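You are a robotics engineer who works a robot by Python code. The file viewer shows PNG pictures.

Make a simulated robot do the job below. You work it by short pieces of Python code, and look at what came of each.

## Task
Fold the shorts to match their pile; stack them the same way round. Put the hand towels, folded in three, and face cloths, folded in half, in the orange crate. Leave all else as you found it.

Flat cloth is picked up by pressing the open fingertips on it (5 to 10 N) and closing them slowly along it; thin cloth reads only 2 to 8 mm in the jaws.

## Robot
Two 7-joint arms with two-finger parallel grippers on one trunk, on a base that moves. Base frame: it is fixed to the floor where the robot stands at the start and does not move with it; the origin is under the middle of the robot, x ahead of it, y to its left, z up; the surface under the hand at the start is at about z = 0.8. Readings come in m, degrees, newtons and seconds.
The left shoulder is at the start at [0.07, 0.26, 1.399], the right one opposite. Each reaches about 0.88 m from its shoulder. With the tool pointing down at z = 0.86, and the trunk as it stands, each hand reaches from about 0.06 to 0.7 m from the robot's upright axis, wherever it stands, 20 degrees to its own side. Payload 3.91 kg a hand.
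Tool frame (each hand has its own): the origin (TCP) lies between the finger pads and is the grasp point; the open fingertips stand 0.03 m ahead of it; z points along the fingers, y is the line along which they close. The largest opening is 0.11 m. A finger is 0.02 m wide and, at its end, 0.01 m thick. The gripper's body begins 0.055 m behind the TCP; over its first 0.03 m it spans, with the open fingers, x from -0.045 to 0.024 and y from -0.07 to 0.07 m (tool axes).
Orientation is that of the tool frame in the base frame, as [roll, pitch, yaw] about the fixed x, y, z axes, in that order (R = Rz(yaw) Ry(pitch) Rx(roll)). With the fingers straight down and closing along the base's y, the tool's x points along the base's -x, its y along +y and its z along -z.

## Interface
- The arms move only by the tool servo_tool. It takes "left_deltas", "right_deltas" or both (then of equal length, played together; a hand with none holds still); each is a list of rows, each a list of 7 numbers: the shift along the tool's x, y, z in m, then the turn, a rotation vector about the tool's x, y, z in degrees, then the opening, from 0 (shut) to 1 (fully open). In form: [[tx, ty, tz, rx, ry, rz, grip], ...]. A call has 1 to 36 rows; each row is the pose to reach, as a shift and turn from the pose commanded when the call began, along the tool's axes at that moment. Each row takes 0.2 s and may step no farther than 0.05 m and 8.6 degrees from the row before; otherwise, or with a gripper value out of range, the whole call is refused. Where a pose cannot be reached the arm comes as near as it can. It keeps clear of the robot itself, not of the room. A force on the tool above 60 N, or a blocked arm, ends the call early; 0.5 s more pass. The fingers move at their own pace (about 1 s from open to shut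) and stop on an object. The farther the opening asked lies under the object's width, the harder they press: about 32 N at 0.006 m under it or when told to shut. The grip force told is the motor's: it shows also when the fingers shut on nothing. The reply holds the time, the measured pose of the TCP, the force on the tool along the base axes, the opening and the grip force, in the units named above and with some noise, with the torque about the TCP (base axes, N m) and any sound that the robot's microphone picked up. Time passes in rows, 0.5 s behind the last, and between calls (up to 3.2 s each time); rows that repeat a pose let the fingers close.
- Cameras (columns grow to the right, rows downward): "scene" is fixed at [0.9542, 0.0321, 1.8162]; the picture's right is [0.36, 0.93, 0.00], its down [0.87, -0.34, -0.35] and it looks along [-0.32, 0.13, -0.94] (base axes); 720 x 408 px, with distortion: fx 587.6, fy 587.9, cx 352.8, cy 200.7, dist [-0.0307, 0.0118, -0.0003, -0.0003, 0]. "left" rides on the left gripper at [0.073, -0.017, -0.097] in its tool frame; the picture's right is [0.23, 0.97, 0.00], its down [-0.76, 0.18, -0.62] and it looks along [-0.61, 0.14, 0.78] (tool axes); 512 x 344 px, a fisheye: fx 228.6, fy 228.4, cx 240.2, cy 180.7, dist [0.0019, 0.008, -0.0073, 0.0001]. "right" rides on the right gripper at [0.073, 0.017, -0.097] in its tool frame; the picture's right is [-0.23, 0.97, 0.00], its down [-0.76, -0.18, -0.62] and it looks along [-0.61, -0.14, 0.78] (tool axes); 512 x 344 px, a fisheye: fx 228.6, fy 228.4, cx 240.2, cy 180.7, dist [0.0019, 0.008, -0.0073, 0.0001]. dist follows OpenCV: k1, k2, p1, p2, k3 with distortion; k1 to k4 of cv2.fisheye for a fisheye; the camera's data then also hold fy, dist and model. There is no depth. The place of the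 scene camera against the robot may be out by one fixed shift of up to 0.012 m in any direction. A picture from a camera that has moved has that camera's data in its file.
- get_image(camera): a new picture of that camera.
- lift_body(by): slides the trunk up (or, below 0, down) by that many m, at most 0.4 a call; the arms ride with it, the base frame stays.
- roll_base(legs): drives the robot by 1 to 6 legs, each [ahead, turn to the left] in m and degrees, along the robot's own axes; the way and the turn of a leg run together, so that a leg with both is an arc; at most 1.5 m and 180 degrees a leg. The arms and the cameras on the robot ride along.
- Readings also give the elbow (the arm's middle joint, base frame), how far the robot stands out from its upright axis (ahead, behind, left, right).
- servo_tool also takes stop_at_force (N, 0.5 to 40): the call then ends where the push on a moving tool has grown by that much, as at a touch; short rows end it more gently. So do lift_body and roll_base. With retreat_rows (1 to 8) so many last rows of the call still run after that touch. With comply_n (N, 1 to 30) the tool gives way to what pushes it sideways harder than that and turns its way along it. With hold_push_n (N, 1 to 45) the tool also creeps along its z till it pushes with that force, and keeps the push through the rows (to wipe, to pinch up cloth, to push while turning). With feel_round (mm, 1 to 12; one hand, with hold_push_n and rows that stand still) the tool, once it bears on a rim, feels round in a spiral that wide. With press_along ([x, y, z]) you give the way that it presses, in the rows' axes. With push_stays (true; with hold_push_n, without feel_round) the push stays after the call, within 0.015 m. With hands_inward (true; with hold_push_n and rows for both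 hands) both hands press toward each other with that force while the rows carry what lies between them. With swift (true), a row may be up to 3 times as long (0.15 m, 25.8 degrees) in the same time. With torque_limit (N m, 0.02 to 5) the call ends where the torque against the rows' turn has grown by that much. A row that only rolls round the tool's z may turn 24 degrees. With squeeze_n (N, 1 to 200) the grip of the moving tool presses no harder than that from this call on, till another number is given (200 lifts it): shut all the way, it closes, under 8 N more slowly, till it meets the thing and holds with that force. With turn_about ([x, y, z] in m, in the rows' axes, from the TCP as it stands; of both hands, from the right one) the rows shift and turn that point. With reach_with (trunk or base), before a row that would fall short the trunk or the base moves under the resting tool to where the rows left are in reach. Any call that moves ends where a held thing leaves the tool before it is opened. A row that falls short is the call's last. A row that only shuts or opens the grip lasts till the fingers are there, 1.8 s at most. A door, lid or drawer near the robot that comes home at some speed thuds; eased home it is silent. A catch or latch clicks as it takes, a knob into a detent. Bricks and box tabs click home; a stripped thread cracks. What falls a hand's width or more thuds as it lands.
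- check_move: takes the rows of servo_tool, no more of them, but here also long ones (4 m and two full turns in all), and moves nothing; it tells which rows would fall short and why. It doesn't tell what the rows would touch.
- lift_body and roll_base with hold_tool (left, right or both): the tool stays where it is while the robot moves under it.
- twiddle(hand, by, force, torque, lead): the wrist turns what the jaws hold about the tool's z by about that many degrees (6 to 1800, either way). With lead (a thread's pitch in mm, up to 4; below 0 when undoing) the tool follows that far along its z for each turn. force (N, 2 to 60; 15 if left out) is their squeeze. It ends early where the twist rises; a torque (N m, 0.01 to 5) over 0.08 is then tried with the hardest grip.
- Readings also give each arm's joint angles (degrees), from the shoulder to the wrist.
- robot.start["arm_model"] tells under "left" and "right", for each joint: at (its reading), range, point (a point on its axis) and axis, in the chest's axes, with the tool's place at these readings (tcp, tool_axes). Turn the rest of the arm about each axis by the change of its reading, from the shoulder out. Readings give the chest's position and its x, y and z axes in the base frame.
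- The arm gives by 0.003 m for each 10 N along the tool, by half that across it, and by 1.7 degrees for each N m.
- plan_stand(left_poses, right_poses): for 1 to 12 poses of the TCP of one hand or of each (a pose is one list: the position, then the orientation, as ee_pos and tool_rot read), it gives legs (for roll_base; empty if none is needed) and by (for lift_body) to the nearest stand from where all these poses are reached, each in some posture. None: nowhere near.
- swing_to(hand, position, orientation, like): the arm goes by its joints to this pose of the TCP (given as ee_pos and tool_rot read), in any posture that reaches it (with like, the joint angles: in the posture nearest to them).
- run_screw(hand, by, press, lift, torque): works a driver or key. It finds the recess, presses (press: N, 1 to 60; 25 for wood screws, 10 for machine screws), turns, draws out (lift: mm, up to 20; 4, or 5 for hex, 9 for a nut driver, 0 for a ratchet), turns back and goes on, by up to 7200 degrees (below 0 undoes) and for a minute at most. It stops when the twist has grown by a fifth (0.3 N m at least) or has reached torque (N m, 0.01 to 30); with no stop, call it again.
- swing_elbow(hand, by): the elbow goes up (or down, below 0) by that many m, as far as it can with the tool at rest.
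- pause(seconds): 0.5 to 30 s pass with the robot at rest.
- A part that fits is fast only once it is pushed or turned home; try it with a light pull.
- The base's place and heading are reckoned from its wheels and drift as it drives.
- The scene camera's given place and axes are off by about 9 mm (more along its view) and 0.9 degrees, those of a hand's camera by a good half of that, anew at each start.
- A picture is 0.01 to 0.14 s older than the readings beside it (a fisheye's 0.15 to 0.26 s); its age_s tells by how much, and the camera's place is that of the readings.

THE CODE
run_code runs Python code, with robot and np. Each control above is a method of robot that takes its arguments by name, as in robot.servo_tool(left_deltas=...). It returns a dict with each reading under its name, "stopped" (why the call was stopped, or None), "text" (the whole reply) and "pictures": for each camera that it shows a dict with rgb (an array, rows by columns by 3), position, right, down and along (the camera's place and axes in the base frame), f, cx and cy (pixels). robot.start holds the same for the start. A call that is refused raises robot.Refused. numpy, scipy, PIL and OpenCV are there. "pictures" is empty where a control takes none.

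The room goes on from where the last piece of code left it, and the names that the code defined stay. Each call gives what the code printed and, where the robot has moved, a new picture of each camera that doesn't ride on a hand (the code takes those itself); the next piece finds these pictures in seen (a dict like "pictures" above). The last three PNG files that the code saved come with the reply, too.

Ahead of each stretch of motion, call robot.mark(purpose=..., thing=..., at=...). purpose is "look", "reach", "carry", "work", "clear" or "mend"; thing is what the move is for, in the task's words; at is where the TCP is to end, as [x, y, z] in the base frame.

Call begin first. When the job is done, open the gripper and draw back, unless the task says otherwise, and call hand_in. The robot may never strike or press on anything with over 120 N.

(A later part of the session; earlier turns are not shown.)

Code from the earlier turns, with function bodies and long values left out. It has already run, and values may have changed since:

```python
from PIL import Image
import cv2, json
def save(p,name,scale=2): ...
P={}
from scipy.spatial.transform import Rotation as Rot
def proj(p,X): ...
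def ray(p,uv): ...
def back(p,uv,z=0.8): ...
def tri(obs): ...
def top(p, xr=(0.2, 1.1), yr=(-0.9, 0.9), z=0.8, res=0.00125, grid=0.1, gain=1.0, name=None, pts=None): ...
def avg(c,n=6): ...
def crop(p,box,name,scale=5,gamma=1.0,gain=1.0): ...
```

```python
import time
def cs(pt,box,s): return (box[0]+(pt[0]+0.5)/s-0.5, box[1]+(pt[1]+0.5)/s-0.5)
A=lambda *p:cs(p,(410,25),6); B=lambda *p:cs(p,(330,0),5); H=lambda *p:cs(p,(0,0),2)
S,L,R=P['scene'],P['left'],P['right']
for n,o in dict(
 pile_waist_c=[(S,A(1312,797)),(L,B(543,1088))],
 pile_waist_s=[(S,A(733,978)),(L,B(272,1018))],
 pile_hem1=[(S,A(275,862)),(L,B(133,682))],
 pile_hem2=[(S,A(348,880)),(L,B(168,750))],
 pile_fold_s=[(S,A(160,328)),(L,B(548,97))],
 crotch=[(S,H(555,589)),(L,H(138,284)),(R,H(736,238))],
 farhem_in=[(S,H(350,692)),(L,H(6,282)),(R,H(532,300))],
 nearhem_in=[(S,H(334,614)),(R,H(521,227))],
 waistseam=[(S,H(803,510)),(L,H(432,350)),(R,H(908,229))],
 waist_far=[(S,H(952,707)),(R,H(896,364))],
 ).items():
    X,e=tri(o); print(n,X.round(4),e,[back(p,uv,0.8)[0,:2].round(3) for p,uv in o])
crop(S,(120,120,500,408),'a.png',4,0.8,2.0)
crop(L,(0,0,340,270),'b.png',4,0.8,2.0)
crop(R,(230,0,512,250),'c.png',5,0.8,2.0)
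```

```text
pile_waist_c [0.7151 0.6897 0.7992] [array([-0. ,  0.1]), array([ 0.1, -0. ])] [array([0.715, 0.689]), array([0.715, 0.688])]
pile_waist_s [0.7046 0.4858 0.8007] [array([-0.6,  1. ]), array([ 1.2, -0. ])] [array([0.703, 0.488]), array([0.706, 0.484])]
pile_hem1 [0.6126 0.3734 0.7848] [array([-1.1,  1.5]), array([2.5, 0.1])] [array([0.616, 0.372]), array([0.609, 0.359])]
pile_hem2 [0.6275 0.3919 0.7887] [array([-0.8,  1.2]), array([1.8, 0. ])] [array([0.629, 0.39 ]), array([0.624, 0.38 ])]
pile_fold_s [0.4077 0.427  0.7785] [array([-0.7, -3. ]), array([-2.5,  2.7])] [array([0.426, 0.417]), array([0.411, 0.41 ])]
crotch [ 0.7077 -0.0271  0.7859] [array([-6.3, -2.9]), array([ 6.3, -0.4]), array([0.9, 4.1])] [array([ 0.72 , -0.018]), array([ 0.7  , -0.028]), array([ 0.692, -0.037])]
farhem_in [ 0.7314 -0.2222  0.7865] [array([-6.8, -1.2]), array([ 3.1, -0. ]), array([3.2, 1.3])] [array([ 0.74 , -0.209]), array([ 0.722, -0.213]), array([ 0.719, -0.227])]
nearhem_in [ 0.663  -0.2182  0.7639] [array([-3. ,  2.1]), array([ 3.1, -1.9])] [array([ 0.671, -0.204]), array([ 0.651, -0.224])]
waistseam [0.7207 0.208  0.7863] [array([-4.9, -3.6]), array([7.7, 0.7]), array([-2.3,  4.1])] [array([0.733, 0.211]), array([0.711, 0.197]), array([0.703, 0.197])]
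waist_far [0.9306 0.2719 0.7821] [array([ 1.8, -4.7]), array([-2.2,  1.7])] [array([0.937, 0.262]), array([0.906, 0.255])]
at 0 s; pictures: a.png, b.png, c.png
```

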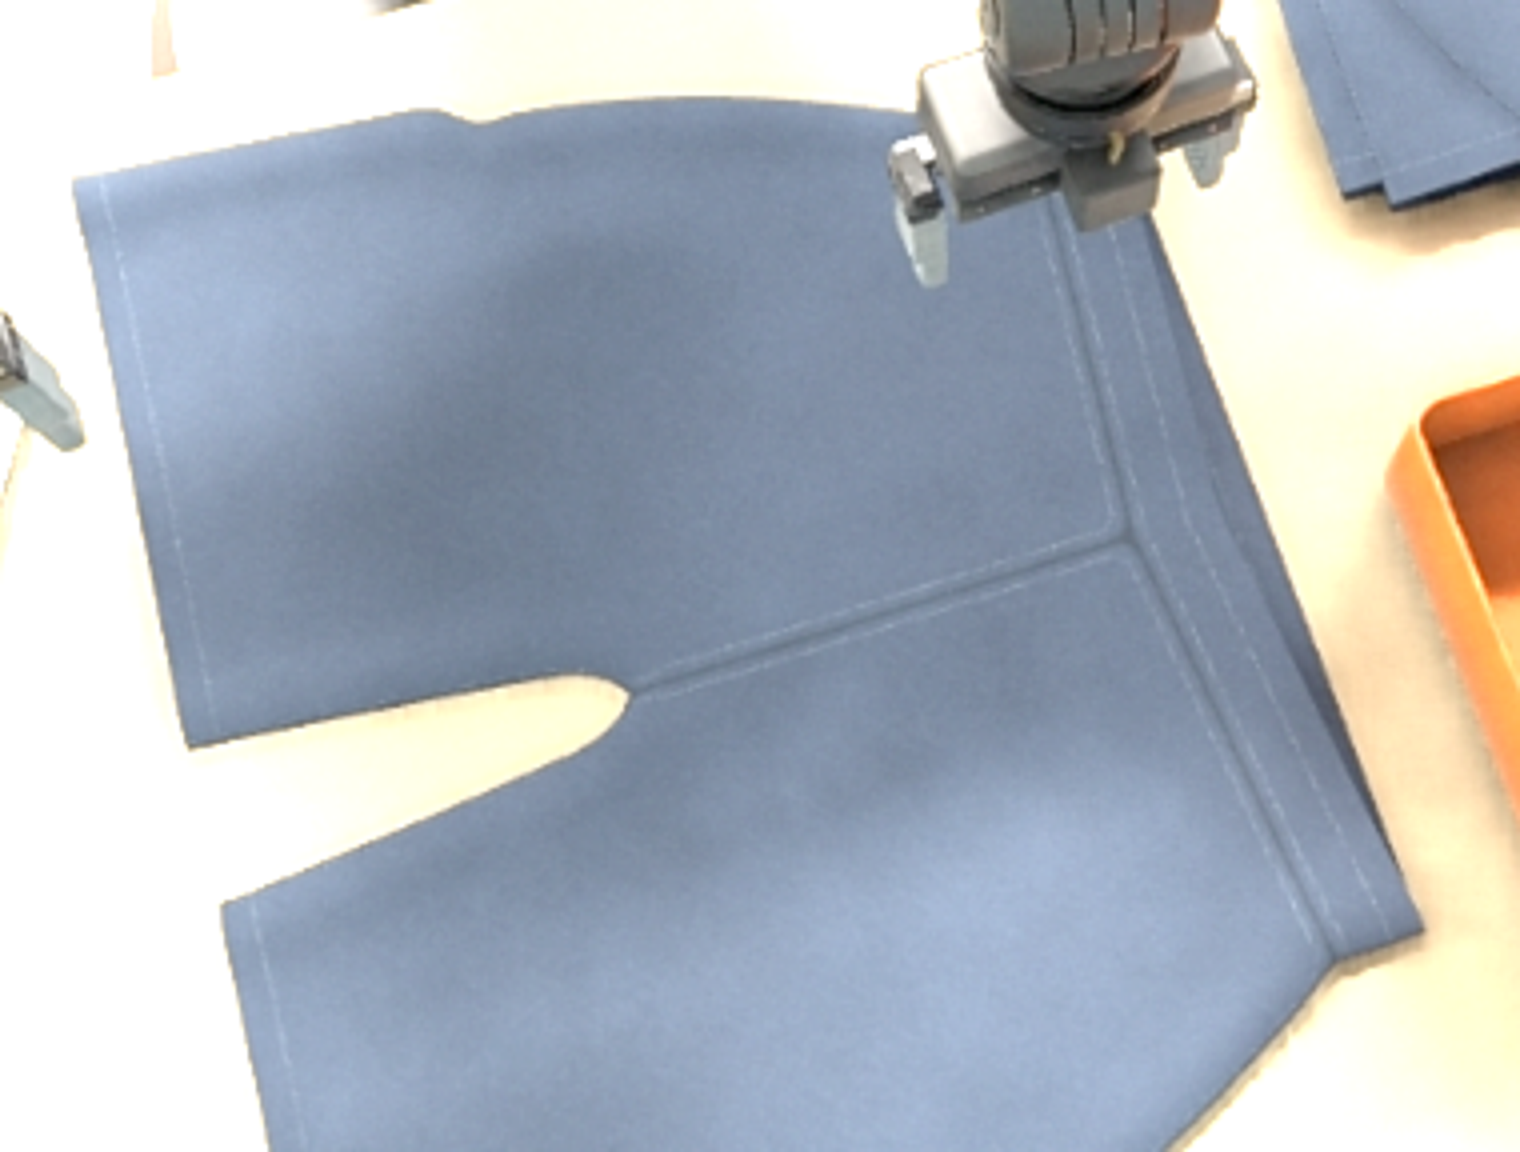

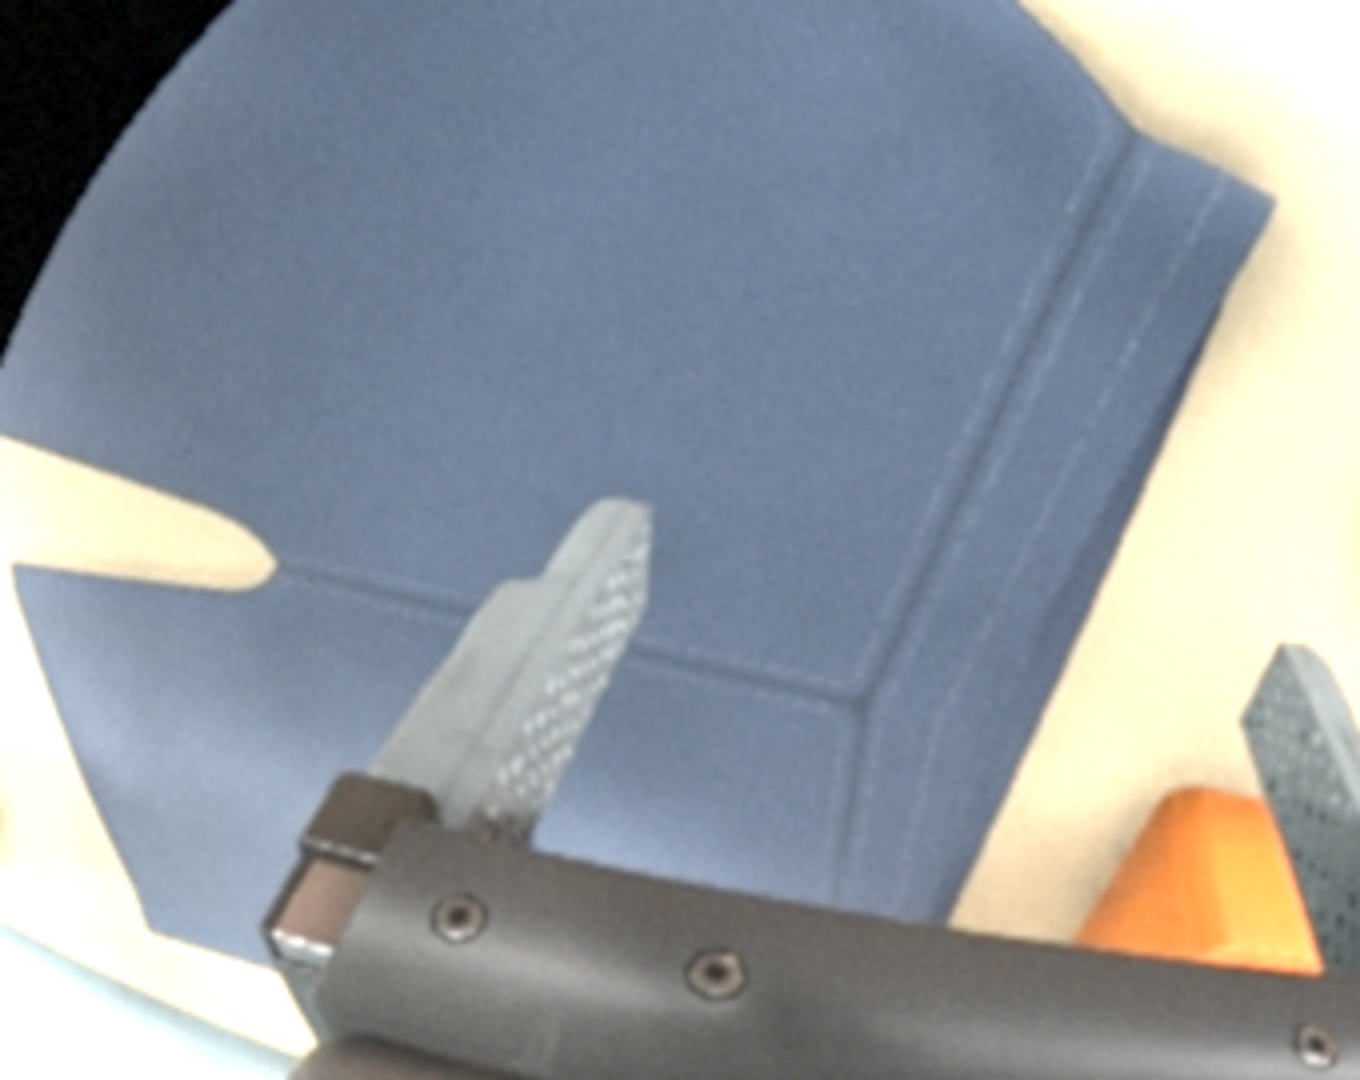

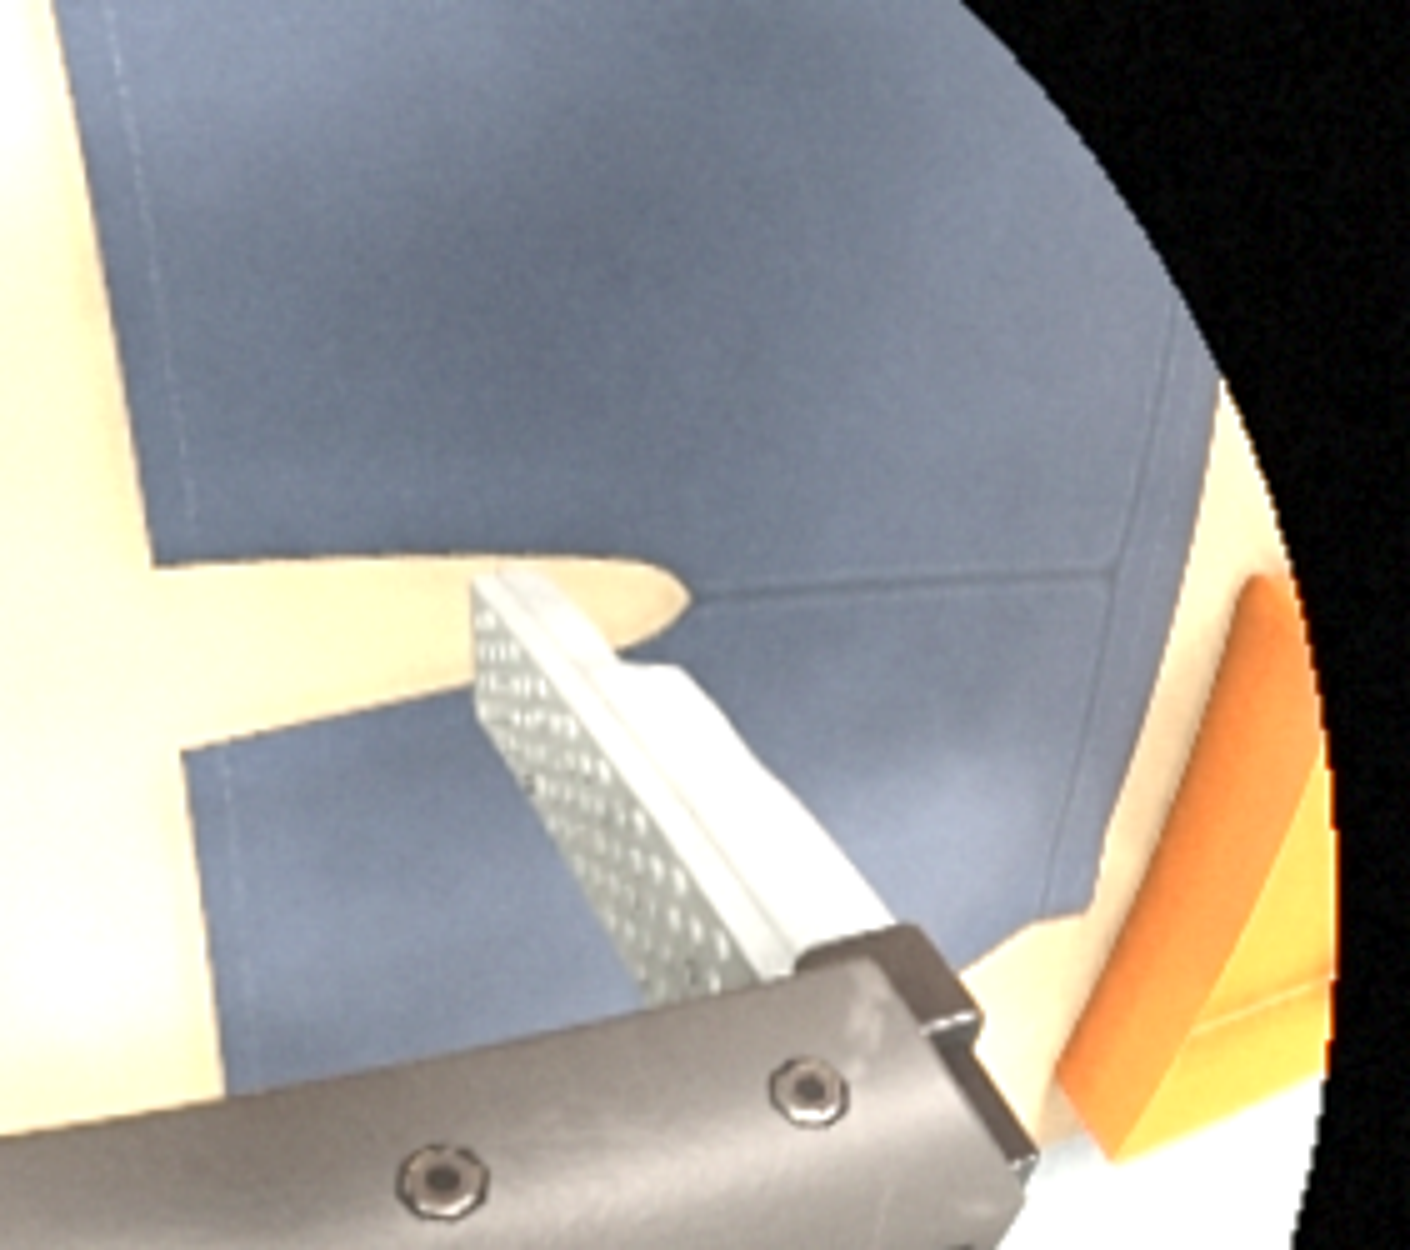

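```python
def Rm(rpy): return Rot.from_euler('xyz',rpy,degrees=True).as_matrix()
st=robot.start
def tips(pos,R,w):
    o=[]
    for s in (-1,1):
        for x in (-0.01,0.01):
            for y in (w/2,w/2+0.01):
                o.append(pos+R@np.array([x,s*y,0.03]))
    return np.array(o)
def overlay(p,pts,box,name,scale=6,gain=1.3):
    im=p['rgb'][box[1]:box[3],box[0]:box[2]]
    im=np.clip(cv2.resize(im,None,fx=scale,fy=scale,interpolation=cv2.INTER_CUBIC)*gain,0,255).astype(np.uint8)
    for uv in proj(p,pts):
        q=(uv-np.array(box[:2])+0.5)*scale-0.5
        cv2.circle(im,(int(round(q[0])),int(round(q[1]))),3,(255,0,0),-1)
    if name: Image.fromarray(im).save(name)
    return im
TL=tips(np.array(st['left_ee_pos']),Rm(st['left_tool_rot']),0.11); TR=tips(np.array(st['right_ee_pos']),Rm(st['right_tool_rot']),0.11)
a=overlay(S,TL,(325,115,455,215),None,8);b=overlay(S,TR,(20,180,150,280),None,8)
Image.fromarray(np.vstack([a,b])).save('a.png')
overlay(L,TL,(110,100,390,240),'b.png',5);overlay(R,TR,(110,100,390,240),'c.png',5);
print(proj(S,TL).round(1),proj(S,TR).round(1))
```

```text
[[341.8 183.2]
 [336.2 185.2]
 [337.5 172.8]
 [331.9 174.8]
 [403.1 161. ]
 [408.6 159. ]
 [398.5 150.9]
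 [403.9 149. ]] [[ 45.1 254.4]
 [ 38.2 256.9]
 [ 42.4 241.8]
 [ 35.5 244.2]
 [120.4 227.7]
 [127.2 225.3]
 [117.2 215.4]
 [123.9 213. ]]
at 0 s; pictures: a.png, b.png, c.png
```

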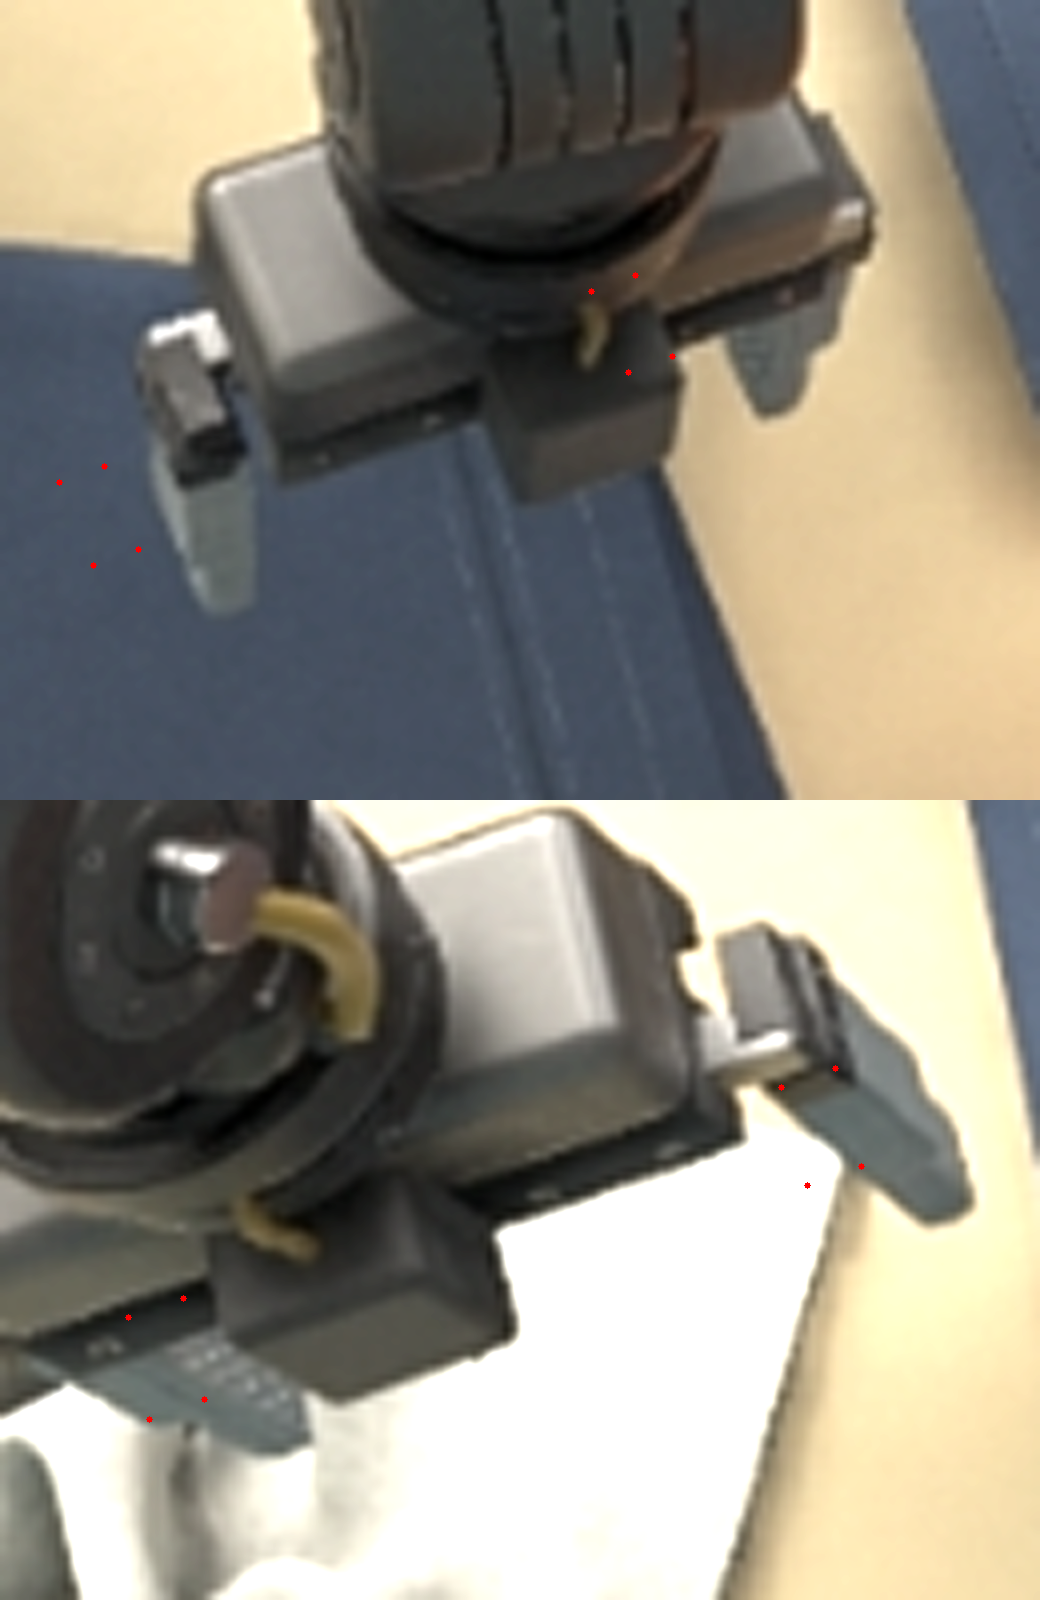

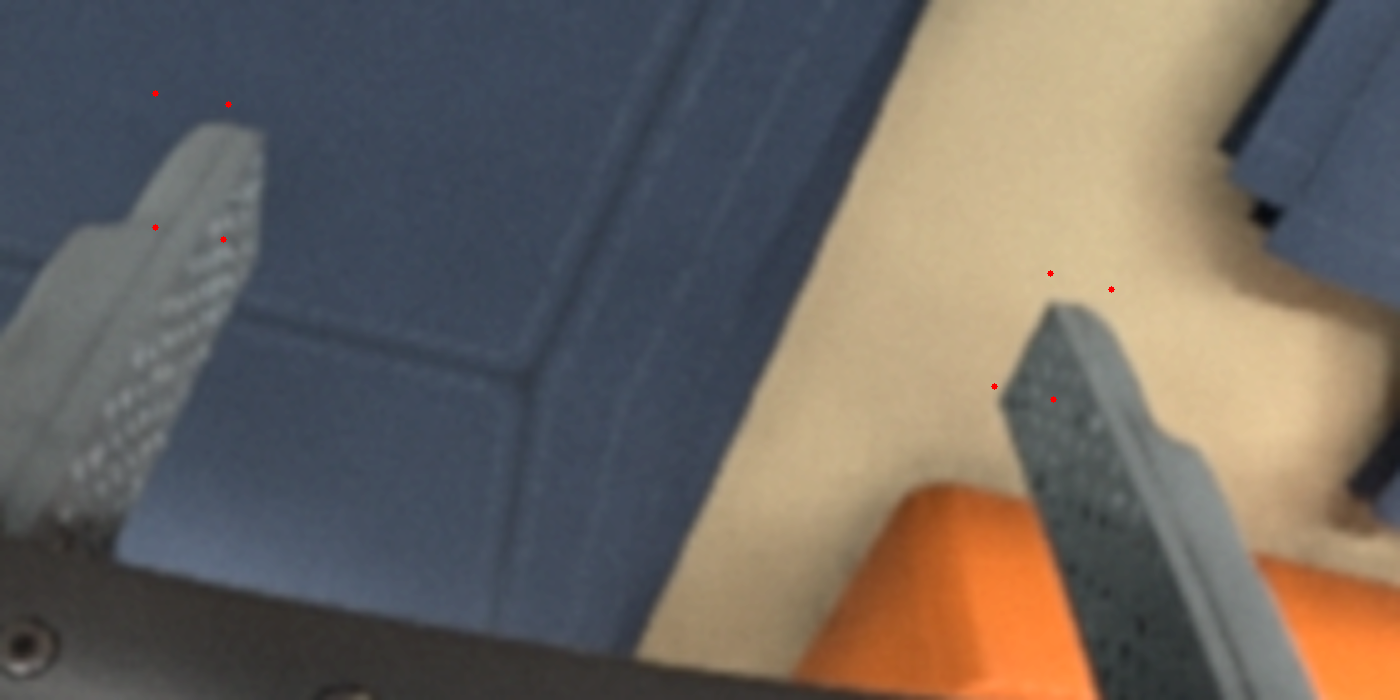

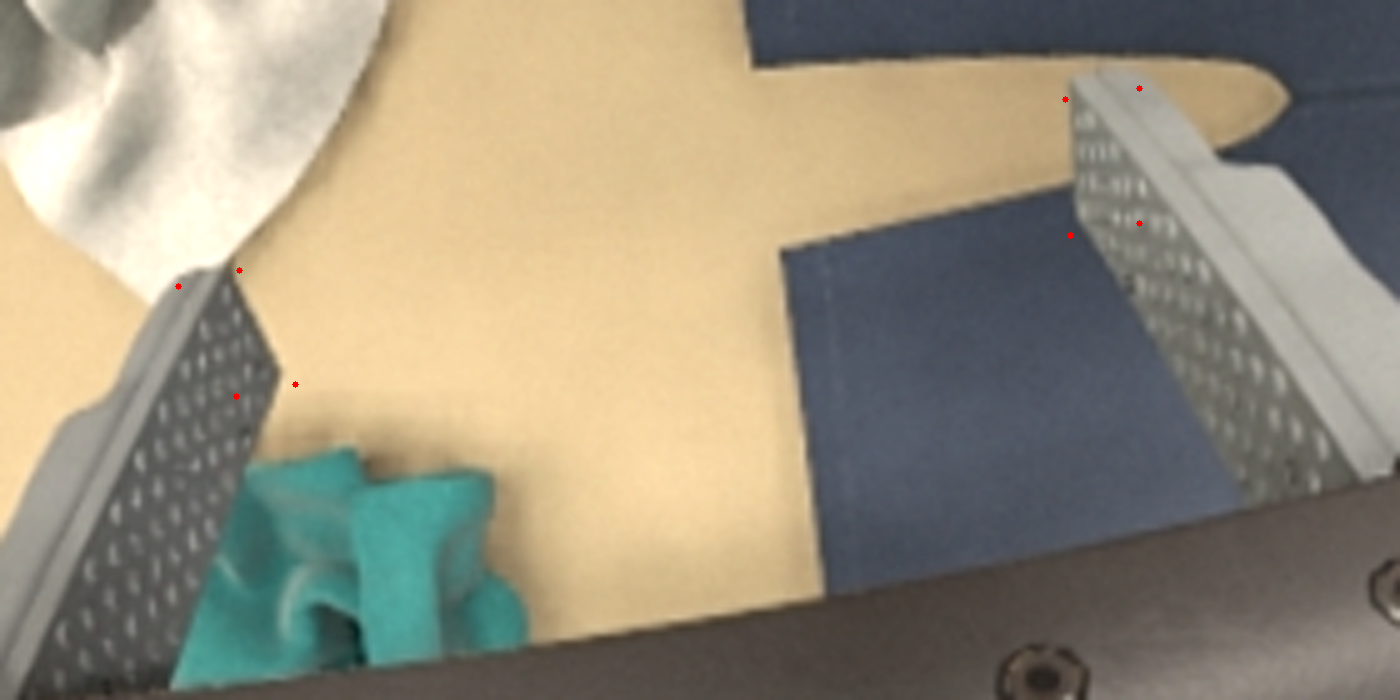

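```python
from scipy.optimize import least_squares
CAL={'scene':np.zeros(6),'left':np.zeros(6),'right':np.zeros(6)}
def fix(p,c,cal=None):
    v=(cal or CAL)[c]; M=np.stack([p['right'],p['down'],p['along']],1)
    U,_,Vt=np.linalg.svd(M); M=U@Vt
    q=dict(p); M2=M@Rot.from_rotvec(v[3:]).as_matrix()
    q['position']=p['position']+M@v[:3]; q['right'],q['down'],q['along']=M2.T
    return q
lp=np.array(st['left_ee_pos']);lR=Rm(st['left_tool_rot']);rp=np.array(st['right_ee_pos']);rR=Rm(st['right_tool_rot'])
tl=lambda x,y:lp+lR@[x,y,0.03]; tr=lambda x,y:rp+rR@[x,y,0.03]
C5=lambda *p:cs(p,(110,100),5)
KNOWN=[('scene',S,tl(-.01,-.055),cs((252,603),(325,115),8),1.0),('scene',S,tl(-.01,.055),cs((760,417),(325,115),8),1.0),
('scene',S,tr(-.01,-.055),cs((305,648),(20,180),8),1.0),('scene',S,tr(-.01,.055),cs((925,425),(20,180),8),1.0),
('left',L,tl(.01,-.055),C5(265,131),1.5),('left',L,tl(-.01,-.055),C5(256,262),1.5),('left',L,tl(.01,.055),C5(1053,303),1.5),('left',L,tl(-.01,.055),C5(1000,400),1.5),
('right',R,tr(.01,-.055),C5(230,262),1.5),('right',R,tr(-.01,-.055),C5(280,372),1.5),('right',R,tr(.01,.055),C5(1072,80),1.5),('right',R,tr(-.01,.055),C5(1078,216),1.5)]
a4=lambda *p:cs(p,(120,120),4); b4=lambda *p:cs(p,(0,0),4); c5=lambda *p:cs(p,(230,0),5)
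FEAT=dict(
 pile_waist_c=(None,[('scene',S,A(1312,797)),('left',L,B(543,1088))]),
 pile_waist_s=(None,[('scene',S,A(733,978)),('left',L,B(272,1018))]),
 pile_hem1=(None,[('scene',S,A(275,862)),('left',L,B(133,682))]),
 pile_hem2=(None,[('scene',S,A(348,880)),('left',L,B(168,750))]),
 crotch=('t',[('scene',S,a4(632,695)),('left',L,b4(277,566)),('right',R,c5(692,598))]),
 farhem_in=('t',[('scene',S,a4(221,905)),('left',L,b4(12,564)),('right',R,c5(181,751))]),
 nearhem_in=('t',[('scene',S,a4(189,748)),('right',R,c5(153,569))]),
 waistseam=('t',[('scene',S,a4(1128,538)),('left',L,b4(862,703)),('right',R,c5(1116,572))]),
 waist_far=('t',[('scene',S,a4(1424,930)),('right',R,c5(1092,911))]),
 waist_far2=('t',[('scene',S,a4(1335,962)),('right',R,c5(1040,920))]),
)
ZT=None
def bundle():
    names=list(FEAT); X0=[tri([(fix(p,c),uv) for c,p,uv in FEAT[n][1]])[0] for n in names]
    def un(v): return {'scene':v[:6],'left':v[6:12],'right':v[12:18]},v[18],v[19:].reshape(-1,3)
    def f(v):
        cal,zt,X=un(v); r=[]
        r+=list(cal['scene']/np.array([.009,.009,.012,.011,.011,.011]))
        for h in('left','right'): r+=list(cal[h]/np.array([.003,.003,.004,.006,.006,.006]))
        r.append((zt-0.8)/0.02 if ZT is None else (zt-ZT)/0.001)
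        for c,p,Xk,uv,s in KNOWN: r+=list((proj(fix(p,c,cal),Xk)-uv)/s)
        for n,x in zip(names,X):
            if FEAT[n][0]=='t': r.append((x[2]-zt-0.003)/0.0015)
            for c,p,uv in FEAT[n][1]: r+=list((proj(fix(p,c,cal),x)-uv)/0.6)
        return np.array(r)
    v0=np.concatenate([CAL['scene'],CAL['left'],CAL['right'],[0.8],np.ravel(X0)])
    s=least_squares(f,v0,x_scale=0.01); cal,zt,X=un(s.x)
    CAL.update(cal); print('cost',s.cost,len(s.fun),'zt',zt)
    for c in cal: print(c,(cal[c][:3]*1000).round(1),np.degrees(cal[c][3:]).round(2))
    for n,x in zip(names,X): print(n,x.round(4))
bundle()
S1,L1,R1=fix(S,'scene'),fix(L,'left'),fix(R,'right')
for n,p,uv in [('nearhem_out',S1,a4(73,181)),('notch',S1,a4(480,125)),('notch2',S1,a4(425,108)),('waist_near',L1,b4(1275,200)),('waist_near2',L1,b4(1135,130)),('farhem_out',L1,b4(150,931))]:
    print(n,back(p,uv,0.8)[0].round(3))
for n,uv in [('fold_s',A(160,328)),('fold_c',A(932,104))]: print(n,back(S1,uv,0.815)[0].round(3))
```

```text
cost 19.148512610652777 95 zt 0.7948871153730868
scene [-4.1 -8.   8.9] [ 0.15 -1.21 -0.38]
left [-2.8 -2.4 -5.3] [ 0.13  0.03 -0.19]
right [1.5 1.5 4.1] [ 0.08 -0.39  0.55]
pile_waist_c [0.6947 0.6499 0.8187]
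pile_waist_s [0.6851 0.4552 0.822 ]
pile_hem1 [0.5987 0.3445 0.8159]
pile_hem2 [0.6124 0.3627 0.8177]
crotch [ 0.699  -0.0364  0.7971]
farhem_in [ 0.7232 -0.228   0.7971]
nearhem_in [ 0.6538 -0.2243  0.798 ]
waistseam [0.7109 0.1923 0.7981]
waist_far [0.9119 0.2453 0.799 ]
waist_far2 [0.9104 0.2052 0.7979]
nearhem_out [ 0.372 -0.208  0.8  ]
notch [ 0.414 -0.019  0.8  ]
notch2 [ 0.396 -0.041  0.8  ]
waist_near [0.521 0.266 0.8  ]
waist_near2 [0.515 0.225 0.8  ]
farhem_out [ 1.    -0.247  0.8  ]
fold_s [0.412 0.387 0.815]
fold_c [0.425 0.662 0.815]
at 0 s; pictures: none, as the robot has not moved
```

```python
print('rim near right',tri([(S1,H(1348,319)),(L1,H(887,503))]))
for z in (0.88,0.9,0.92):
    print(z,back(S1,[H(945,438),H(1348,319),H(1092,814),H(1438,490),H(1438,752),H(1190,814)],z)[:,:2].round(3).tolist(), back(R1,[H(908,465),H(990,310)],z)[:,:2].round(3).tolist())
print('bottom',back(S1,[H(932,478),H(1060,812)],0.795)[:,:2].round(3).tolist(),back(L1,[H(590,393),H(858,452)],0.795)[:,:2].round(3).tolist(),back(R1,[H(960,229),H(884,435)],0.795)[:,:2].round(3).tolist())
print('inside floor',back(S1,[H(988,540),H(1340,425)],0.8)[:,:2].round(3).tolist())
print('edge',back(S1,[H(125,335),H(690,176),H(1316,0),H(1438,190)],0.795)[:,:2].round(3).tolist())
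for z in (0.2,0.3,0.35,0.4):
    print(z,'column',back(S1,[H(402,218),H(545,172)],z)[:,:2].round(3).tolist(),'disc',back(S1,[H(327,250),H(370,143),H(520,94),H(600,135),H(638,188)],z)[:,:2].round(3).tolist())
top(S1,z=0.797,name='t_scene.png',gain=1.3,xr=(0.25,1.1),yr=(-0.6,0.9),res=0.001,grid=0.05);
crop(S,(130,0,360,160),'a.png',6,0.7,1.5)
```

```text
rim near right (array([0.74114242, 0.68723254, 0.87304071]), [array([-0.4,  1.3]), array([ 0.9, -0.1])])
0.88 [[0.715, 0.313], [0.741, 0.684], [1.025, 0.293], [0.901, 0.673], [1.079, 0.559], [1.051, 0.361]] [[1.048, 0.283], [0.78, 0.307]]
0.9 [[0.72, 0.307], [0.745, 0.67], [1.023, 0.287], [0.902, 0.659], [1.076, 0.548], [1.049, 0.354]] [[1.007, 0.244], [0.76, 0.265]]
0.92 [[0.725, 0.301], [0.749, 0.656], [1.021, 0.281], [0.903, 0.645], [1.073, 0.536], [1.046, 0.347]] [[0.966, 0.204], [0.739, 0.224]]
bottom [[0.725, 0.312], [1.021, 0.293]] [[0.725, 0.315], [0.743, 0.688]] [[0.721, 0.314], [1.082, 0.307]]
inside floor [[0.795, 0.333], [0.812, 0.678]]
edge [[0.322, -0.348], [0.354, 0.217], [0.39, 0.909], [0.633, 0.901]]
0.2 column [[-0.083, -0.121], [-0.081, 0.113]] disc [[-0.071, -0.246], [-0.235, -0.134], [-0.235, 0.12], [-0.114, 0.217], [-0.0, 0.241]]
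0.3 column [[-0.02, -0.112], [-0.017, 0.108]] disc [[-0.008, -0.228], [-0.162, -0.123], [-0.162, 0.114], [-0.048, 0.205], [0.058, 0.228]]
0.35 column [[0.012, -0.107], [0.015, 0.106]] disc [[0.023, -0.22], [-0.125, -0.118], [-0.126, 0.112], [-0.016, 0.199], [0.088, 0.222]]
0.4 column [[0.044, -0.102], [0.046, 0.103]] disc [[0.055, -0.211], [-0.088, -0.113], [-0.089, 0.109], [0.017, 0.194], [0.117, 0.215]]
at 0 s; pictures: t_scene.png, a.png
```

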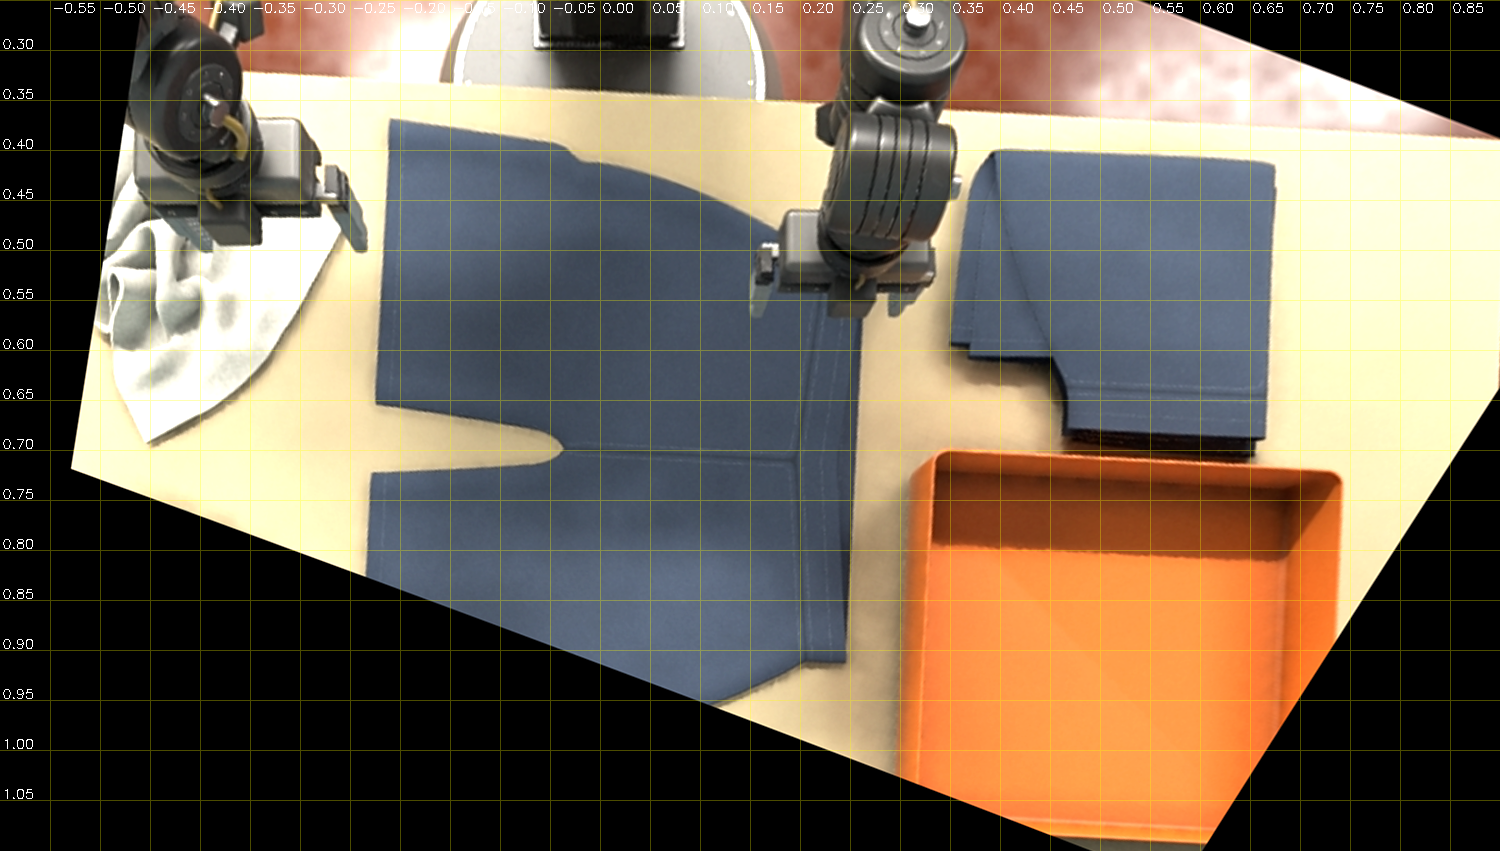

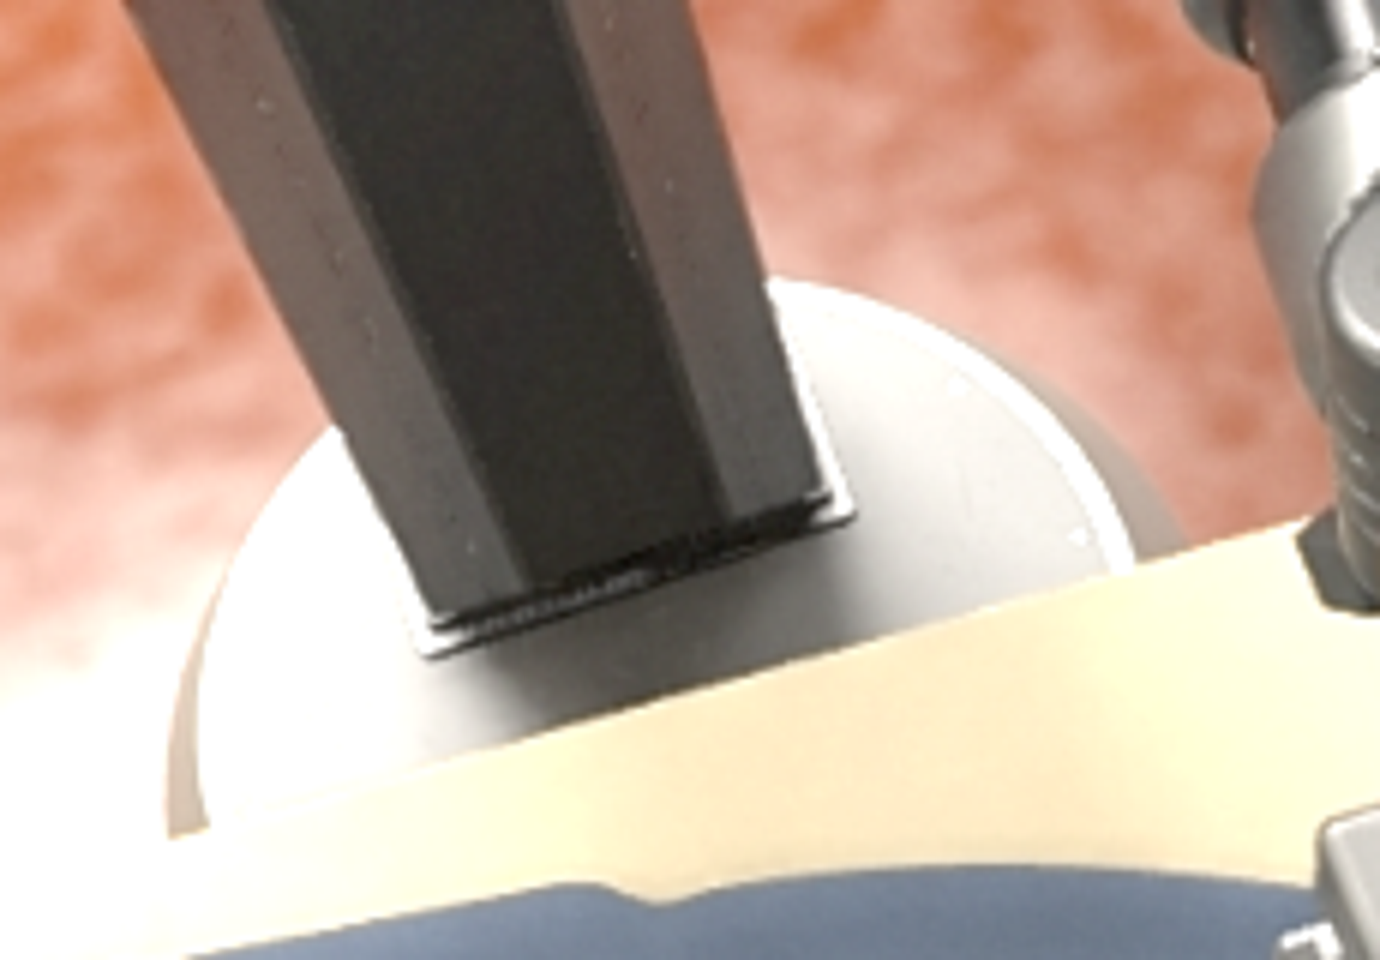

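```python
AM=st['arm_model']
def fk(h,q):
    m=AM[h]; R_=np.eye(3); t=np.zeros(3); pts=[]
    for i in range(7):
        a=np.array(m['axis'][i]);a=a/np.linalg.norm(a);p=np.array(m['point'][i])
        pts.append(R_@p+t)
        Ri=Rot.from_rotvec(a*np.radians(q[i]-m['at'][i])).as_matrix()
        t=t+R_@(p-Ri@p); R_=R_@Ri
    return R_@np.array(m['tcp'])+t, R_@np.array(m['tool_axes']).T, np.array(pts)
def Rz(a): return Rot.from_euler('z',a,degrees=True).as_matrix()
def Ry(a): return Rot.from_euler('y',a,degrees=True).as_matrix()
def Rx(a): return Rot.from_euler('x',a,degrees=True).as_matrix()
R0=np.diag([-1.,1,-1])
def ori(yaw=0,pitch=0,roll=0):
    # pitch>0: fingers point toward the hand's front (away from its camera); roll>0: fingers point to the hand's left
    return Rz(yaw)@Ry(-pitch)@Rx(roll)@R0
def ik(h,pos,R_,base=(0,0,0),cz=1.3994,q0=None,n=1,margin=3):
    B=Rz(base[2]); p=B.T@(np.array(pos)-[base[0],base[1],cz]); Rt=B.T@R_
    lo,hi=np.array(AM[h]['range']).T; best=None; rng=np.random.default_rng(0)
    for k in range(n):
        q=np.array(q0 if (q0 is not None and k==0) else (AM[h]['at'] if k==0 else rng.uniform(lo,hi)),float); q=np.clip(q,lo+margin+.1,hi-margin-.1); qs=q.copy()
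        def f(q):
            a,b,_=fk(h,q); return np.concatenate([(a-p)*1000,Rot.from_matrix(b@Rt.T).as_rotvec()*300,(q-qs)*0.005])
        s=least_squares(f,q,bounds=(lo+margin,hi-margin),max_nfev=60); e=np.linalg.norm(s.fun[:6])
        if best is None or e<best[0]: best=(e,s.x)
        if e<1: break
    return round(best[0],1),best[1].round(0)
ST={'last':st}
CMD={h:[np.array(st[h+'_ee_pos']),Rm(st[h+'_tool_rot']),1.0] for h in('left','right')}
def meas(h,r=None):
    r=r or ST['last']; return np.array(r[h+'_ee_pos']),Rm(r[h+'_tool_rot'])
def tip(h):
    p,R_=meas(h); return p+R_[:,2]*0.03
def show(r):
    ST['last']=r
    print('t=%.1f'%r['clock'],'stopped:',r['stopped'],'base',r.get('robot x, y, heading'),'chest z',r['chest position'][2])
    for h in('left','right'):
        print(' ',h,'tip',tip(h).round(4),'rot',r[h+'_tool_rot'],'F',r[h+'_wrist_force'],'w',r[h+'_grip_width'],'gf',r[h+'_grip_force'],'q',r[h+'_joint angles'],'el',r[h+'_elbow'])
    keys=('clock','left_','right_','trunk travel','robot x','stands out','chest ')
    for l in r['text'].split('\n'):
        if l.strip() and not l.startswith(keys): print('  >',l)
def sync(h,g=None):
    p,R_=meas(h); CMD[h][0]=p; CMD[h][1]=R_
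    if g is not None: CMD[h][2]=g
def ctip(h): return CMD[h][0]+CMD[h][1][:,2]*0.03
def torows(h,path):
    p0,Ra,_=CMD[h]; out=[]
    for t_,R_,g in path:
        p=np.array(t_)-R_[:,2]*0.03
        out.append([float(v) for v in list(Ra.T@(p-p0))+list(np.degrees(Rot.from_matrix(Ra.T@R_).as_rotvec()))+[min(1,max(0,g))]])
    return out
from scipy.interpolate import PchipInterpolator, CubicSpline
from scipy.spatial.transform import Slerp
def plan(W,v=0.04,w=7.5,n=None,ease=True,lin=False):
    # W: hand -> list of waypoints (tip, R, grip); same count per hand; returns hand -> rows of poses
    full={h:[(ctip(h),CMD[h][1],CMD[h][2])]+list(W[h]) for h in W}; m=len(next(iter(full.values())))
    d=[max(max(np.linalg.norm(np.array(f[i+1][0])-f[i][0])/v,np.degrees(Rot.from_matrix(f[i][1].T@f[i+1][1]).magnitude())/w,0.3) for f in full.values()) for i in range(m-1)]
    s=np.concatenate([[0],np.cumsum(d)]); N=n or max(2,int(np.ceil(s[-1]))+(2 if ease else 0))
    while True:
        if ease and N>4:
            st_=np.ones(N); st_[0]=st_[-1]=0.35; st_[1]=st_[-2]=0.75
        else: st_=np.ones(N)
        u=np.minimum(np.cumsum(st_)/st_.sum()*s[-1],s[-1]); out={}; ok=True
        for h,f in full.items():
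            Pp=np.array([x[0] for x in f],float)
            pp=np.stack([np.interp(u,s,Pp[:,k]) for k in range(3)],1) if lin else PchipInterpolator(s,Pp)(u)
            RR=Slerp(s,Rot.from_matrix([x[1] for x in f]))(u).as_matrix(); gg=np.interp(u,s,[x[2] for x in f])
            out[h]=list(zip(pp,RR,gg))
            T=np.array([CMD[h][0]]+[a-b[:,2]*.03 for a,b,_ in out[h]]); Q=Rot.from_matrix([CMD[h][1]]+list(RR))
            if np.linalg.norm(np.diff(T,axis=0),axis=1).max()>0.049 or np.degrees((Q[:-1].inv()*Q[1:]).magnitude()).max()>8.3: ok=False
        if ok: return out
        N+=1
def check(paths):
    n=len(next(iter(paths.values()))); idx=np.unique(np.linspace(0,n-1,min(n,36)).round().astype(int))
    r=robot.check_move(**{h+'_deltas':torows(h,[p[i] for i in idx]) for h,p in paths.items()}); print(n,'rows:',r['text'][:900]); return r
def run(paths,quiet=False,**kw):
    n=len(next(iter(paths.values()))); k=int(np.ceil(n/36)); cuts=np.linspace(0,n,k+1).round().astype(int)
    for a,b in zip(cuts[:-1],cuts[1:]):
        r=robot.servo_tool(**{h+'_deltas':torows(h,p[a:b]) for h,p in paths.items()},**kw); ST['last']=r
        for h,p in paths.items():
            t_,R_,g=p[b-1]; CMD[h]=[np.array(t_)-R_[:,2]*.03,R_,g]
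            if r['stopped'] or 'hold_push_n' in kw or np.linalg.norm(meas(h)[0]-CMD[h][0])>0.006: sync(h)
        if r['stopped']: break
    if not quiet or r['stopped']: show(r)
    return r
def pic(c,n=3): return fix(avg(c,n),c)
ZT=None; zt=0.795
gR=np.array([0.392,-0.172,zt]); gL=np.array([0.532,0.226,zt])
W={'left':[(gL+[0,0,0.03],ori(-15,30),0.42)],'right':[(gR+[0,0,0.03],ori(-6,30),0.42)]}
check(plan(W))
for h,g,y in(('left',gL,-15),('right',gR,-6)): print(h,ik(h,g+[0,0,.03],ori(y,30)))
for bx in (0.25,0.3):
  for cz in (1.4,1.3,1.2):
    for pit in (0,-15,-25):
        Rr=ori(0,pit); print(bx,cz,pit,ik('right',np.array([0.985,-0.19,zt])-Rr[:,2]*.03,Rr,(bx,0,0),cz),ik('left',np.array([0.895,0.19,zt])-Rr[:,2]*.03,Rr,(bx,0,0),cz))
```

```text
9 rows: every row is in reach
left (np.float64(0.0), array([  5.,   0.,   2.,  84., -17., -59.,  -0.]))
right (np.float64(0.0), array([  59.,   20., -128.,  102.,  -38.,  -67.,  166.]))
0.25 1.4 0 (np.float64(84.4), array([  66.,   -4., -144.,   14.,  -35.,   32.,  141.])) (np.float64(4.4), array([ 51.,  -5.,  -4.,  10.,  -0., -62.,   7.]))
0.25 1.4 -15 (np.float64(133.0), array([  68.,   -3., -144.,   16.,  -41.,   40.,  140.])) (np.float64(48.7), array([ 53.,  -5.,  -2.,  10.,  -0., -74.,   6.]))
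0.25 1.4 -25 (np.float64(167.6), array([  69.,   -3., -144.,   18.,  -45.,   45.,  139.])) (np.float64(79.9), array([ 54.,  -5.,  -1.,  10.,  -0., -81.,   5.]))
0.25 1.3 0 (np.float64(50.4), array([  75.,   -5., -144.,   17.,  -44.,   38.,  139.])) (np.float64(0.0), array([ 40.,  -4.,  -5.,  52.,  -1., -93.,   8.]))
0.25 1.3 -15 (np.float64(102.8), array([  77.,   -4., -144.,   20.,  -50.,   45.,  137.])) (np.float64(7.9), array([ 60.,  -6.,  -1.,  10.,  -0., -85.,   6.]))
0.25 1.3 -25 (np.float64(139.1), array([  78.,   -3., -144.,   22.,  -53.,   50.,  136.])) (np.float64(40.1), array([ 61.,  -5.,  -0.,  10.,  -0., -92.,   5.]))
0.25 1.2 0 (np.float64(29.3), array([  84.,   -5., -144.,   21.,  -53.,   44.,  136.])) (np.float64(0.0), array([  42.,   -5.,   -5.,   67.,   -1., -110.,    8.]))
0.25 1.2 -15 (np.float64(84.3), array([  86.,   -4., -144.,   24.,  -58.,   50.,  133.])) (np.float64(0.0), array([  54.,   -6.,   -2.,   42.,   -1., -111.,    7.]))
0.25 1.2 -25 (np.float64(121.8), array([  87.,   -3., -144.,   27.,  -61.,   54.,  133.])) (np.float64(10.1), array([  68.,   -6.,    0.,   10.,   -0., -103.,    6.]))
0.3 1.4 0 (np.float64(48.1), array([  65.,   -5., -144.,   15.,  -38.,   33.,  141.])) (np.float64(0.0), array([ 32.,  -4.,  -6.,  48.,  -1., -80.,   8.]))
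0.3 1.4 -15 (np.float64(97.6), array([  67.,   -4., -144.,   17.,  -44.,   41.,  139.])) (np.float64(12.8), array([ 51.,  -6.,  -2.,  10.,  -0., -75.,   6.]))
0.3 1.4 -25 (np.float64(132.6), array([  68.,   -3., -144.,   19.,  -48.,   45.,  137.])) (np.float64(44.1), array([ 52.,  -5.,  -1.,  10.,  -0., -83.,   5.]))
0.3 1.3 0 (np.float64(13.5), array([  74.,   -5., -144.,   18.,  -48.,   39.,  138.])) (np.float64(0.0), array([  30.,   -4.,   -6.,   70.,   -1., -100.,    9.]))
0.3 1.3 -15 (np.float64(66.7), array([  76.,   -4., -144.,   22.,  -53.,   46.,  135.])) (np.float64(0.0), array([  42.,   -5.,   -3.,   47.,   -1., -105.,    7.]))
0.3 1.3 -25 (np.float64(103.4), array([  77.,   -3., -144.,   24.,  -57.,   50.,  134.])) (np.float64(2.1), array([ 59.,  -6.,  -1.,  10.,  -0., -94.,   6.]))
0.3 1.2 0 (np.float64(0.0), array([  88.,   -1., -137.,   34.,  -57.,   36.,  136.])) (np.float64(19.5), array([  34.,   -4.,   -6.,   80.,    0., -112.,    8.]))
0.3 1.2 -15 (np.float64(47.9), array([  86.,   -4., -144.,   27.,  -62.,   51.,  132.])) (np.float64(11.0), array([  64.,  -11.,  -24.,   15.,   81., -112.,  -65.]))
0.3 1.2 -25 (np.float64(85.8), array([  87.,   -3., -144.,   29.,  -65.,   55.,  131.])) (np.float64(0.0), array([  65.,   -2.,   19.,   11.,  -60., -112.,   61.]))
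at 0 s; pictures: scene
```

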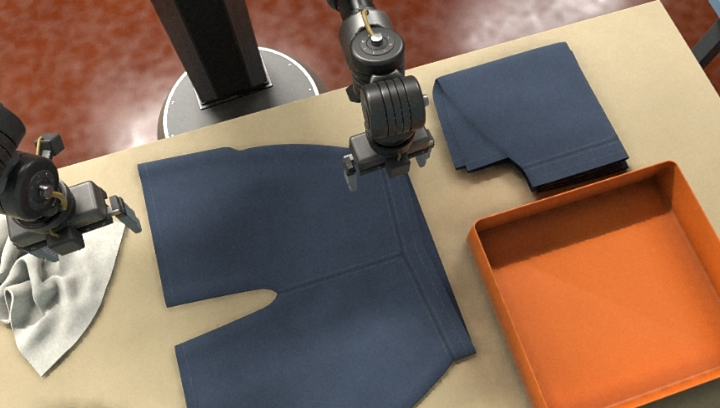

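```python
def rpy(R_): return [float(v) for v in Rot.from_matrix(R_).as_euler('xyz',degrees=True)]
def fl(v): return [float(round(x,4)) for x in v]
Rr=ori(-6,15); pR=np.array([0.345,-0.172,zt+0.11])-Rr[:,2]*.03
e,q=ik('right',pR,Rr,q0=[5,3,0,85,0,-70,0]); print(e,q)
robot.mark(purpose='reach',thing='shorts',at=fl(gR+[0,0,0.03]))
r=robot.swing_to(hand='right',position=fl(pR),orientation=rpy(Rr),like=fl(q)); show(r); sync('right')
p1=pic('right'); save(p1,'right.png')
s1=pic('scene')
top(s1,z=0.797,name='t_scene.png',gain=1.3,xr=(0.25,1.1),yr=(-0.6,0.9),res=0.001,grid=0.05);
```

```text
0.0 [  -9.   12.  -26.  127.  -11. -101.   44.]
t=4.5 stopped: None base [-0.0021, 0.0018, 0.3] chest z 1.3996
  left tip [0.6004 0.2017 0.9148] rot [-180.0, 0.0, -180.0] F [0.1, 0.0, 0.1] w 0.11 gf 0.0 q [31.5, -3.4, -4.8, 71.7, -1.6, -103.3, 7.4] el [0.293, 0.235, 1.094]
  right tip [ 0.3448 -0.1724  0.9045] rot [-179.9, 15.0, 174.0] F [-0.1, -0.1, -0.2] w 0.11 gf 0.0 q [-9.2, 12.1, -26.2, 126.7, -10.2, -100.8, 44.5] el [0.038, -0.326, 1.027]
at 4 s; pictures: scene, right.png, t_scene.png
```

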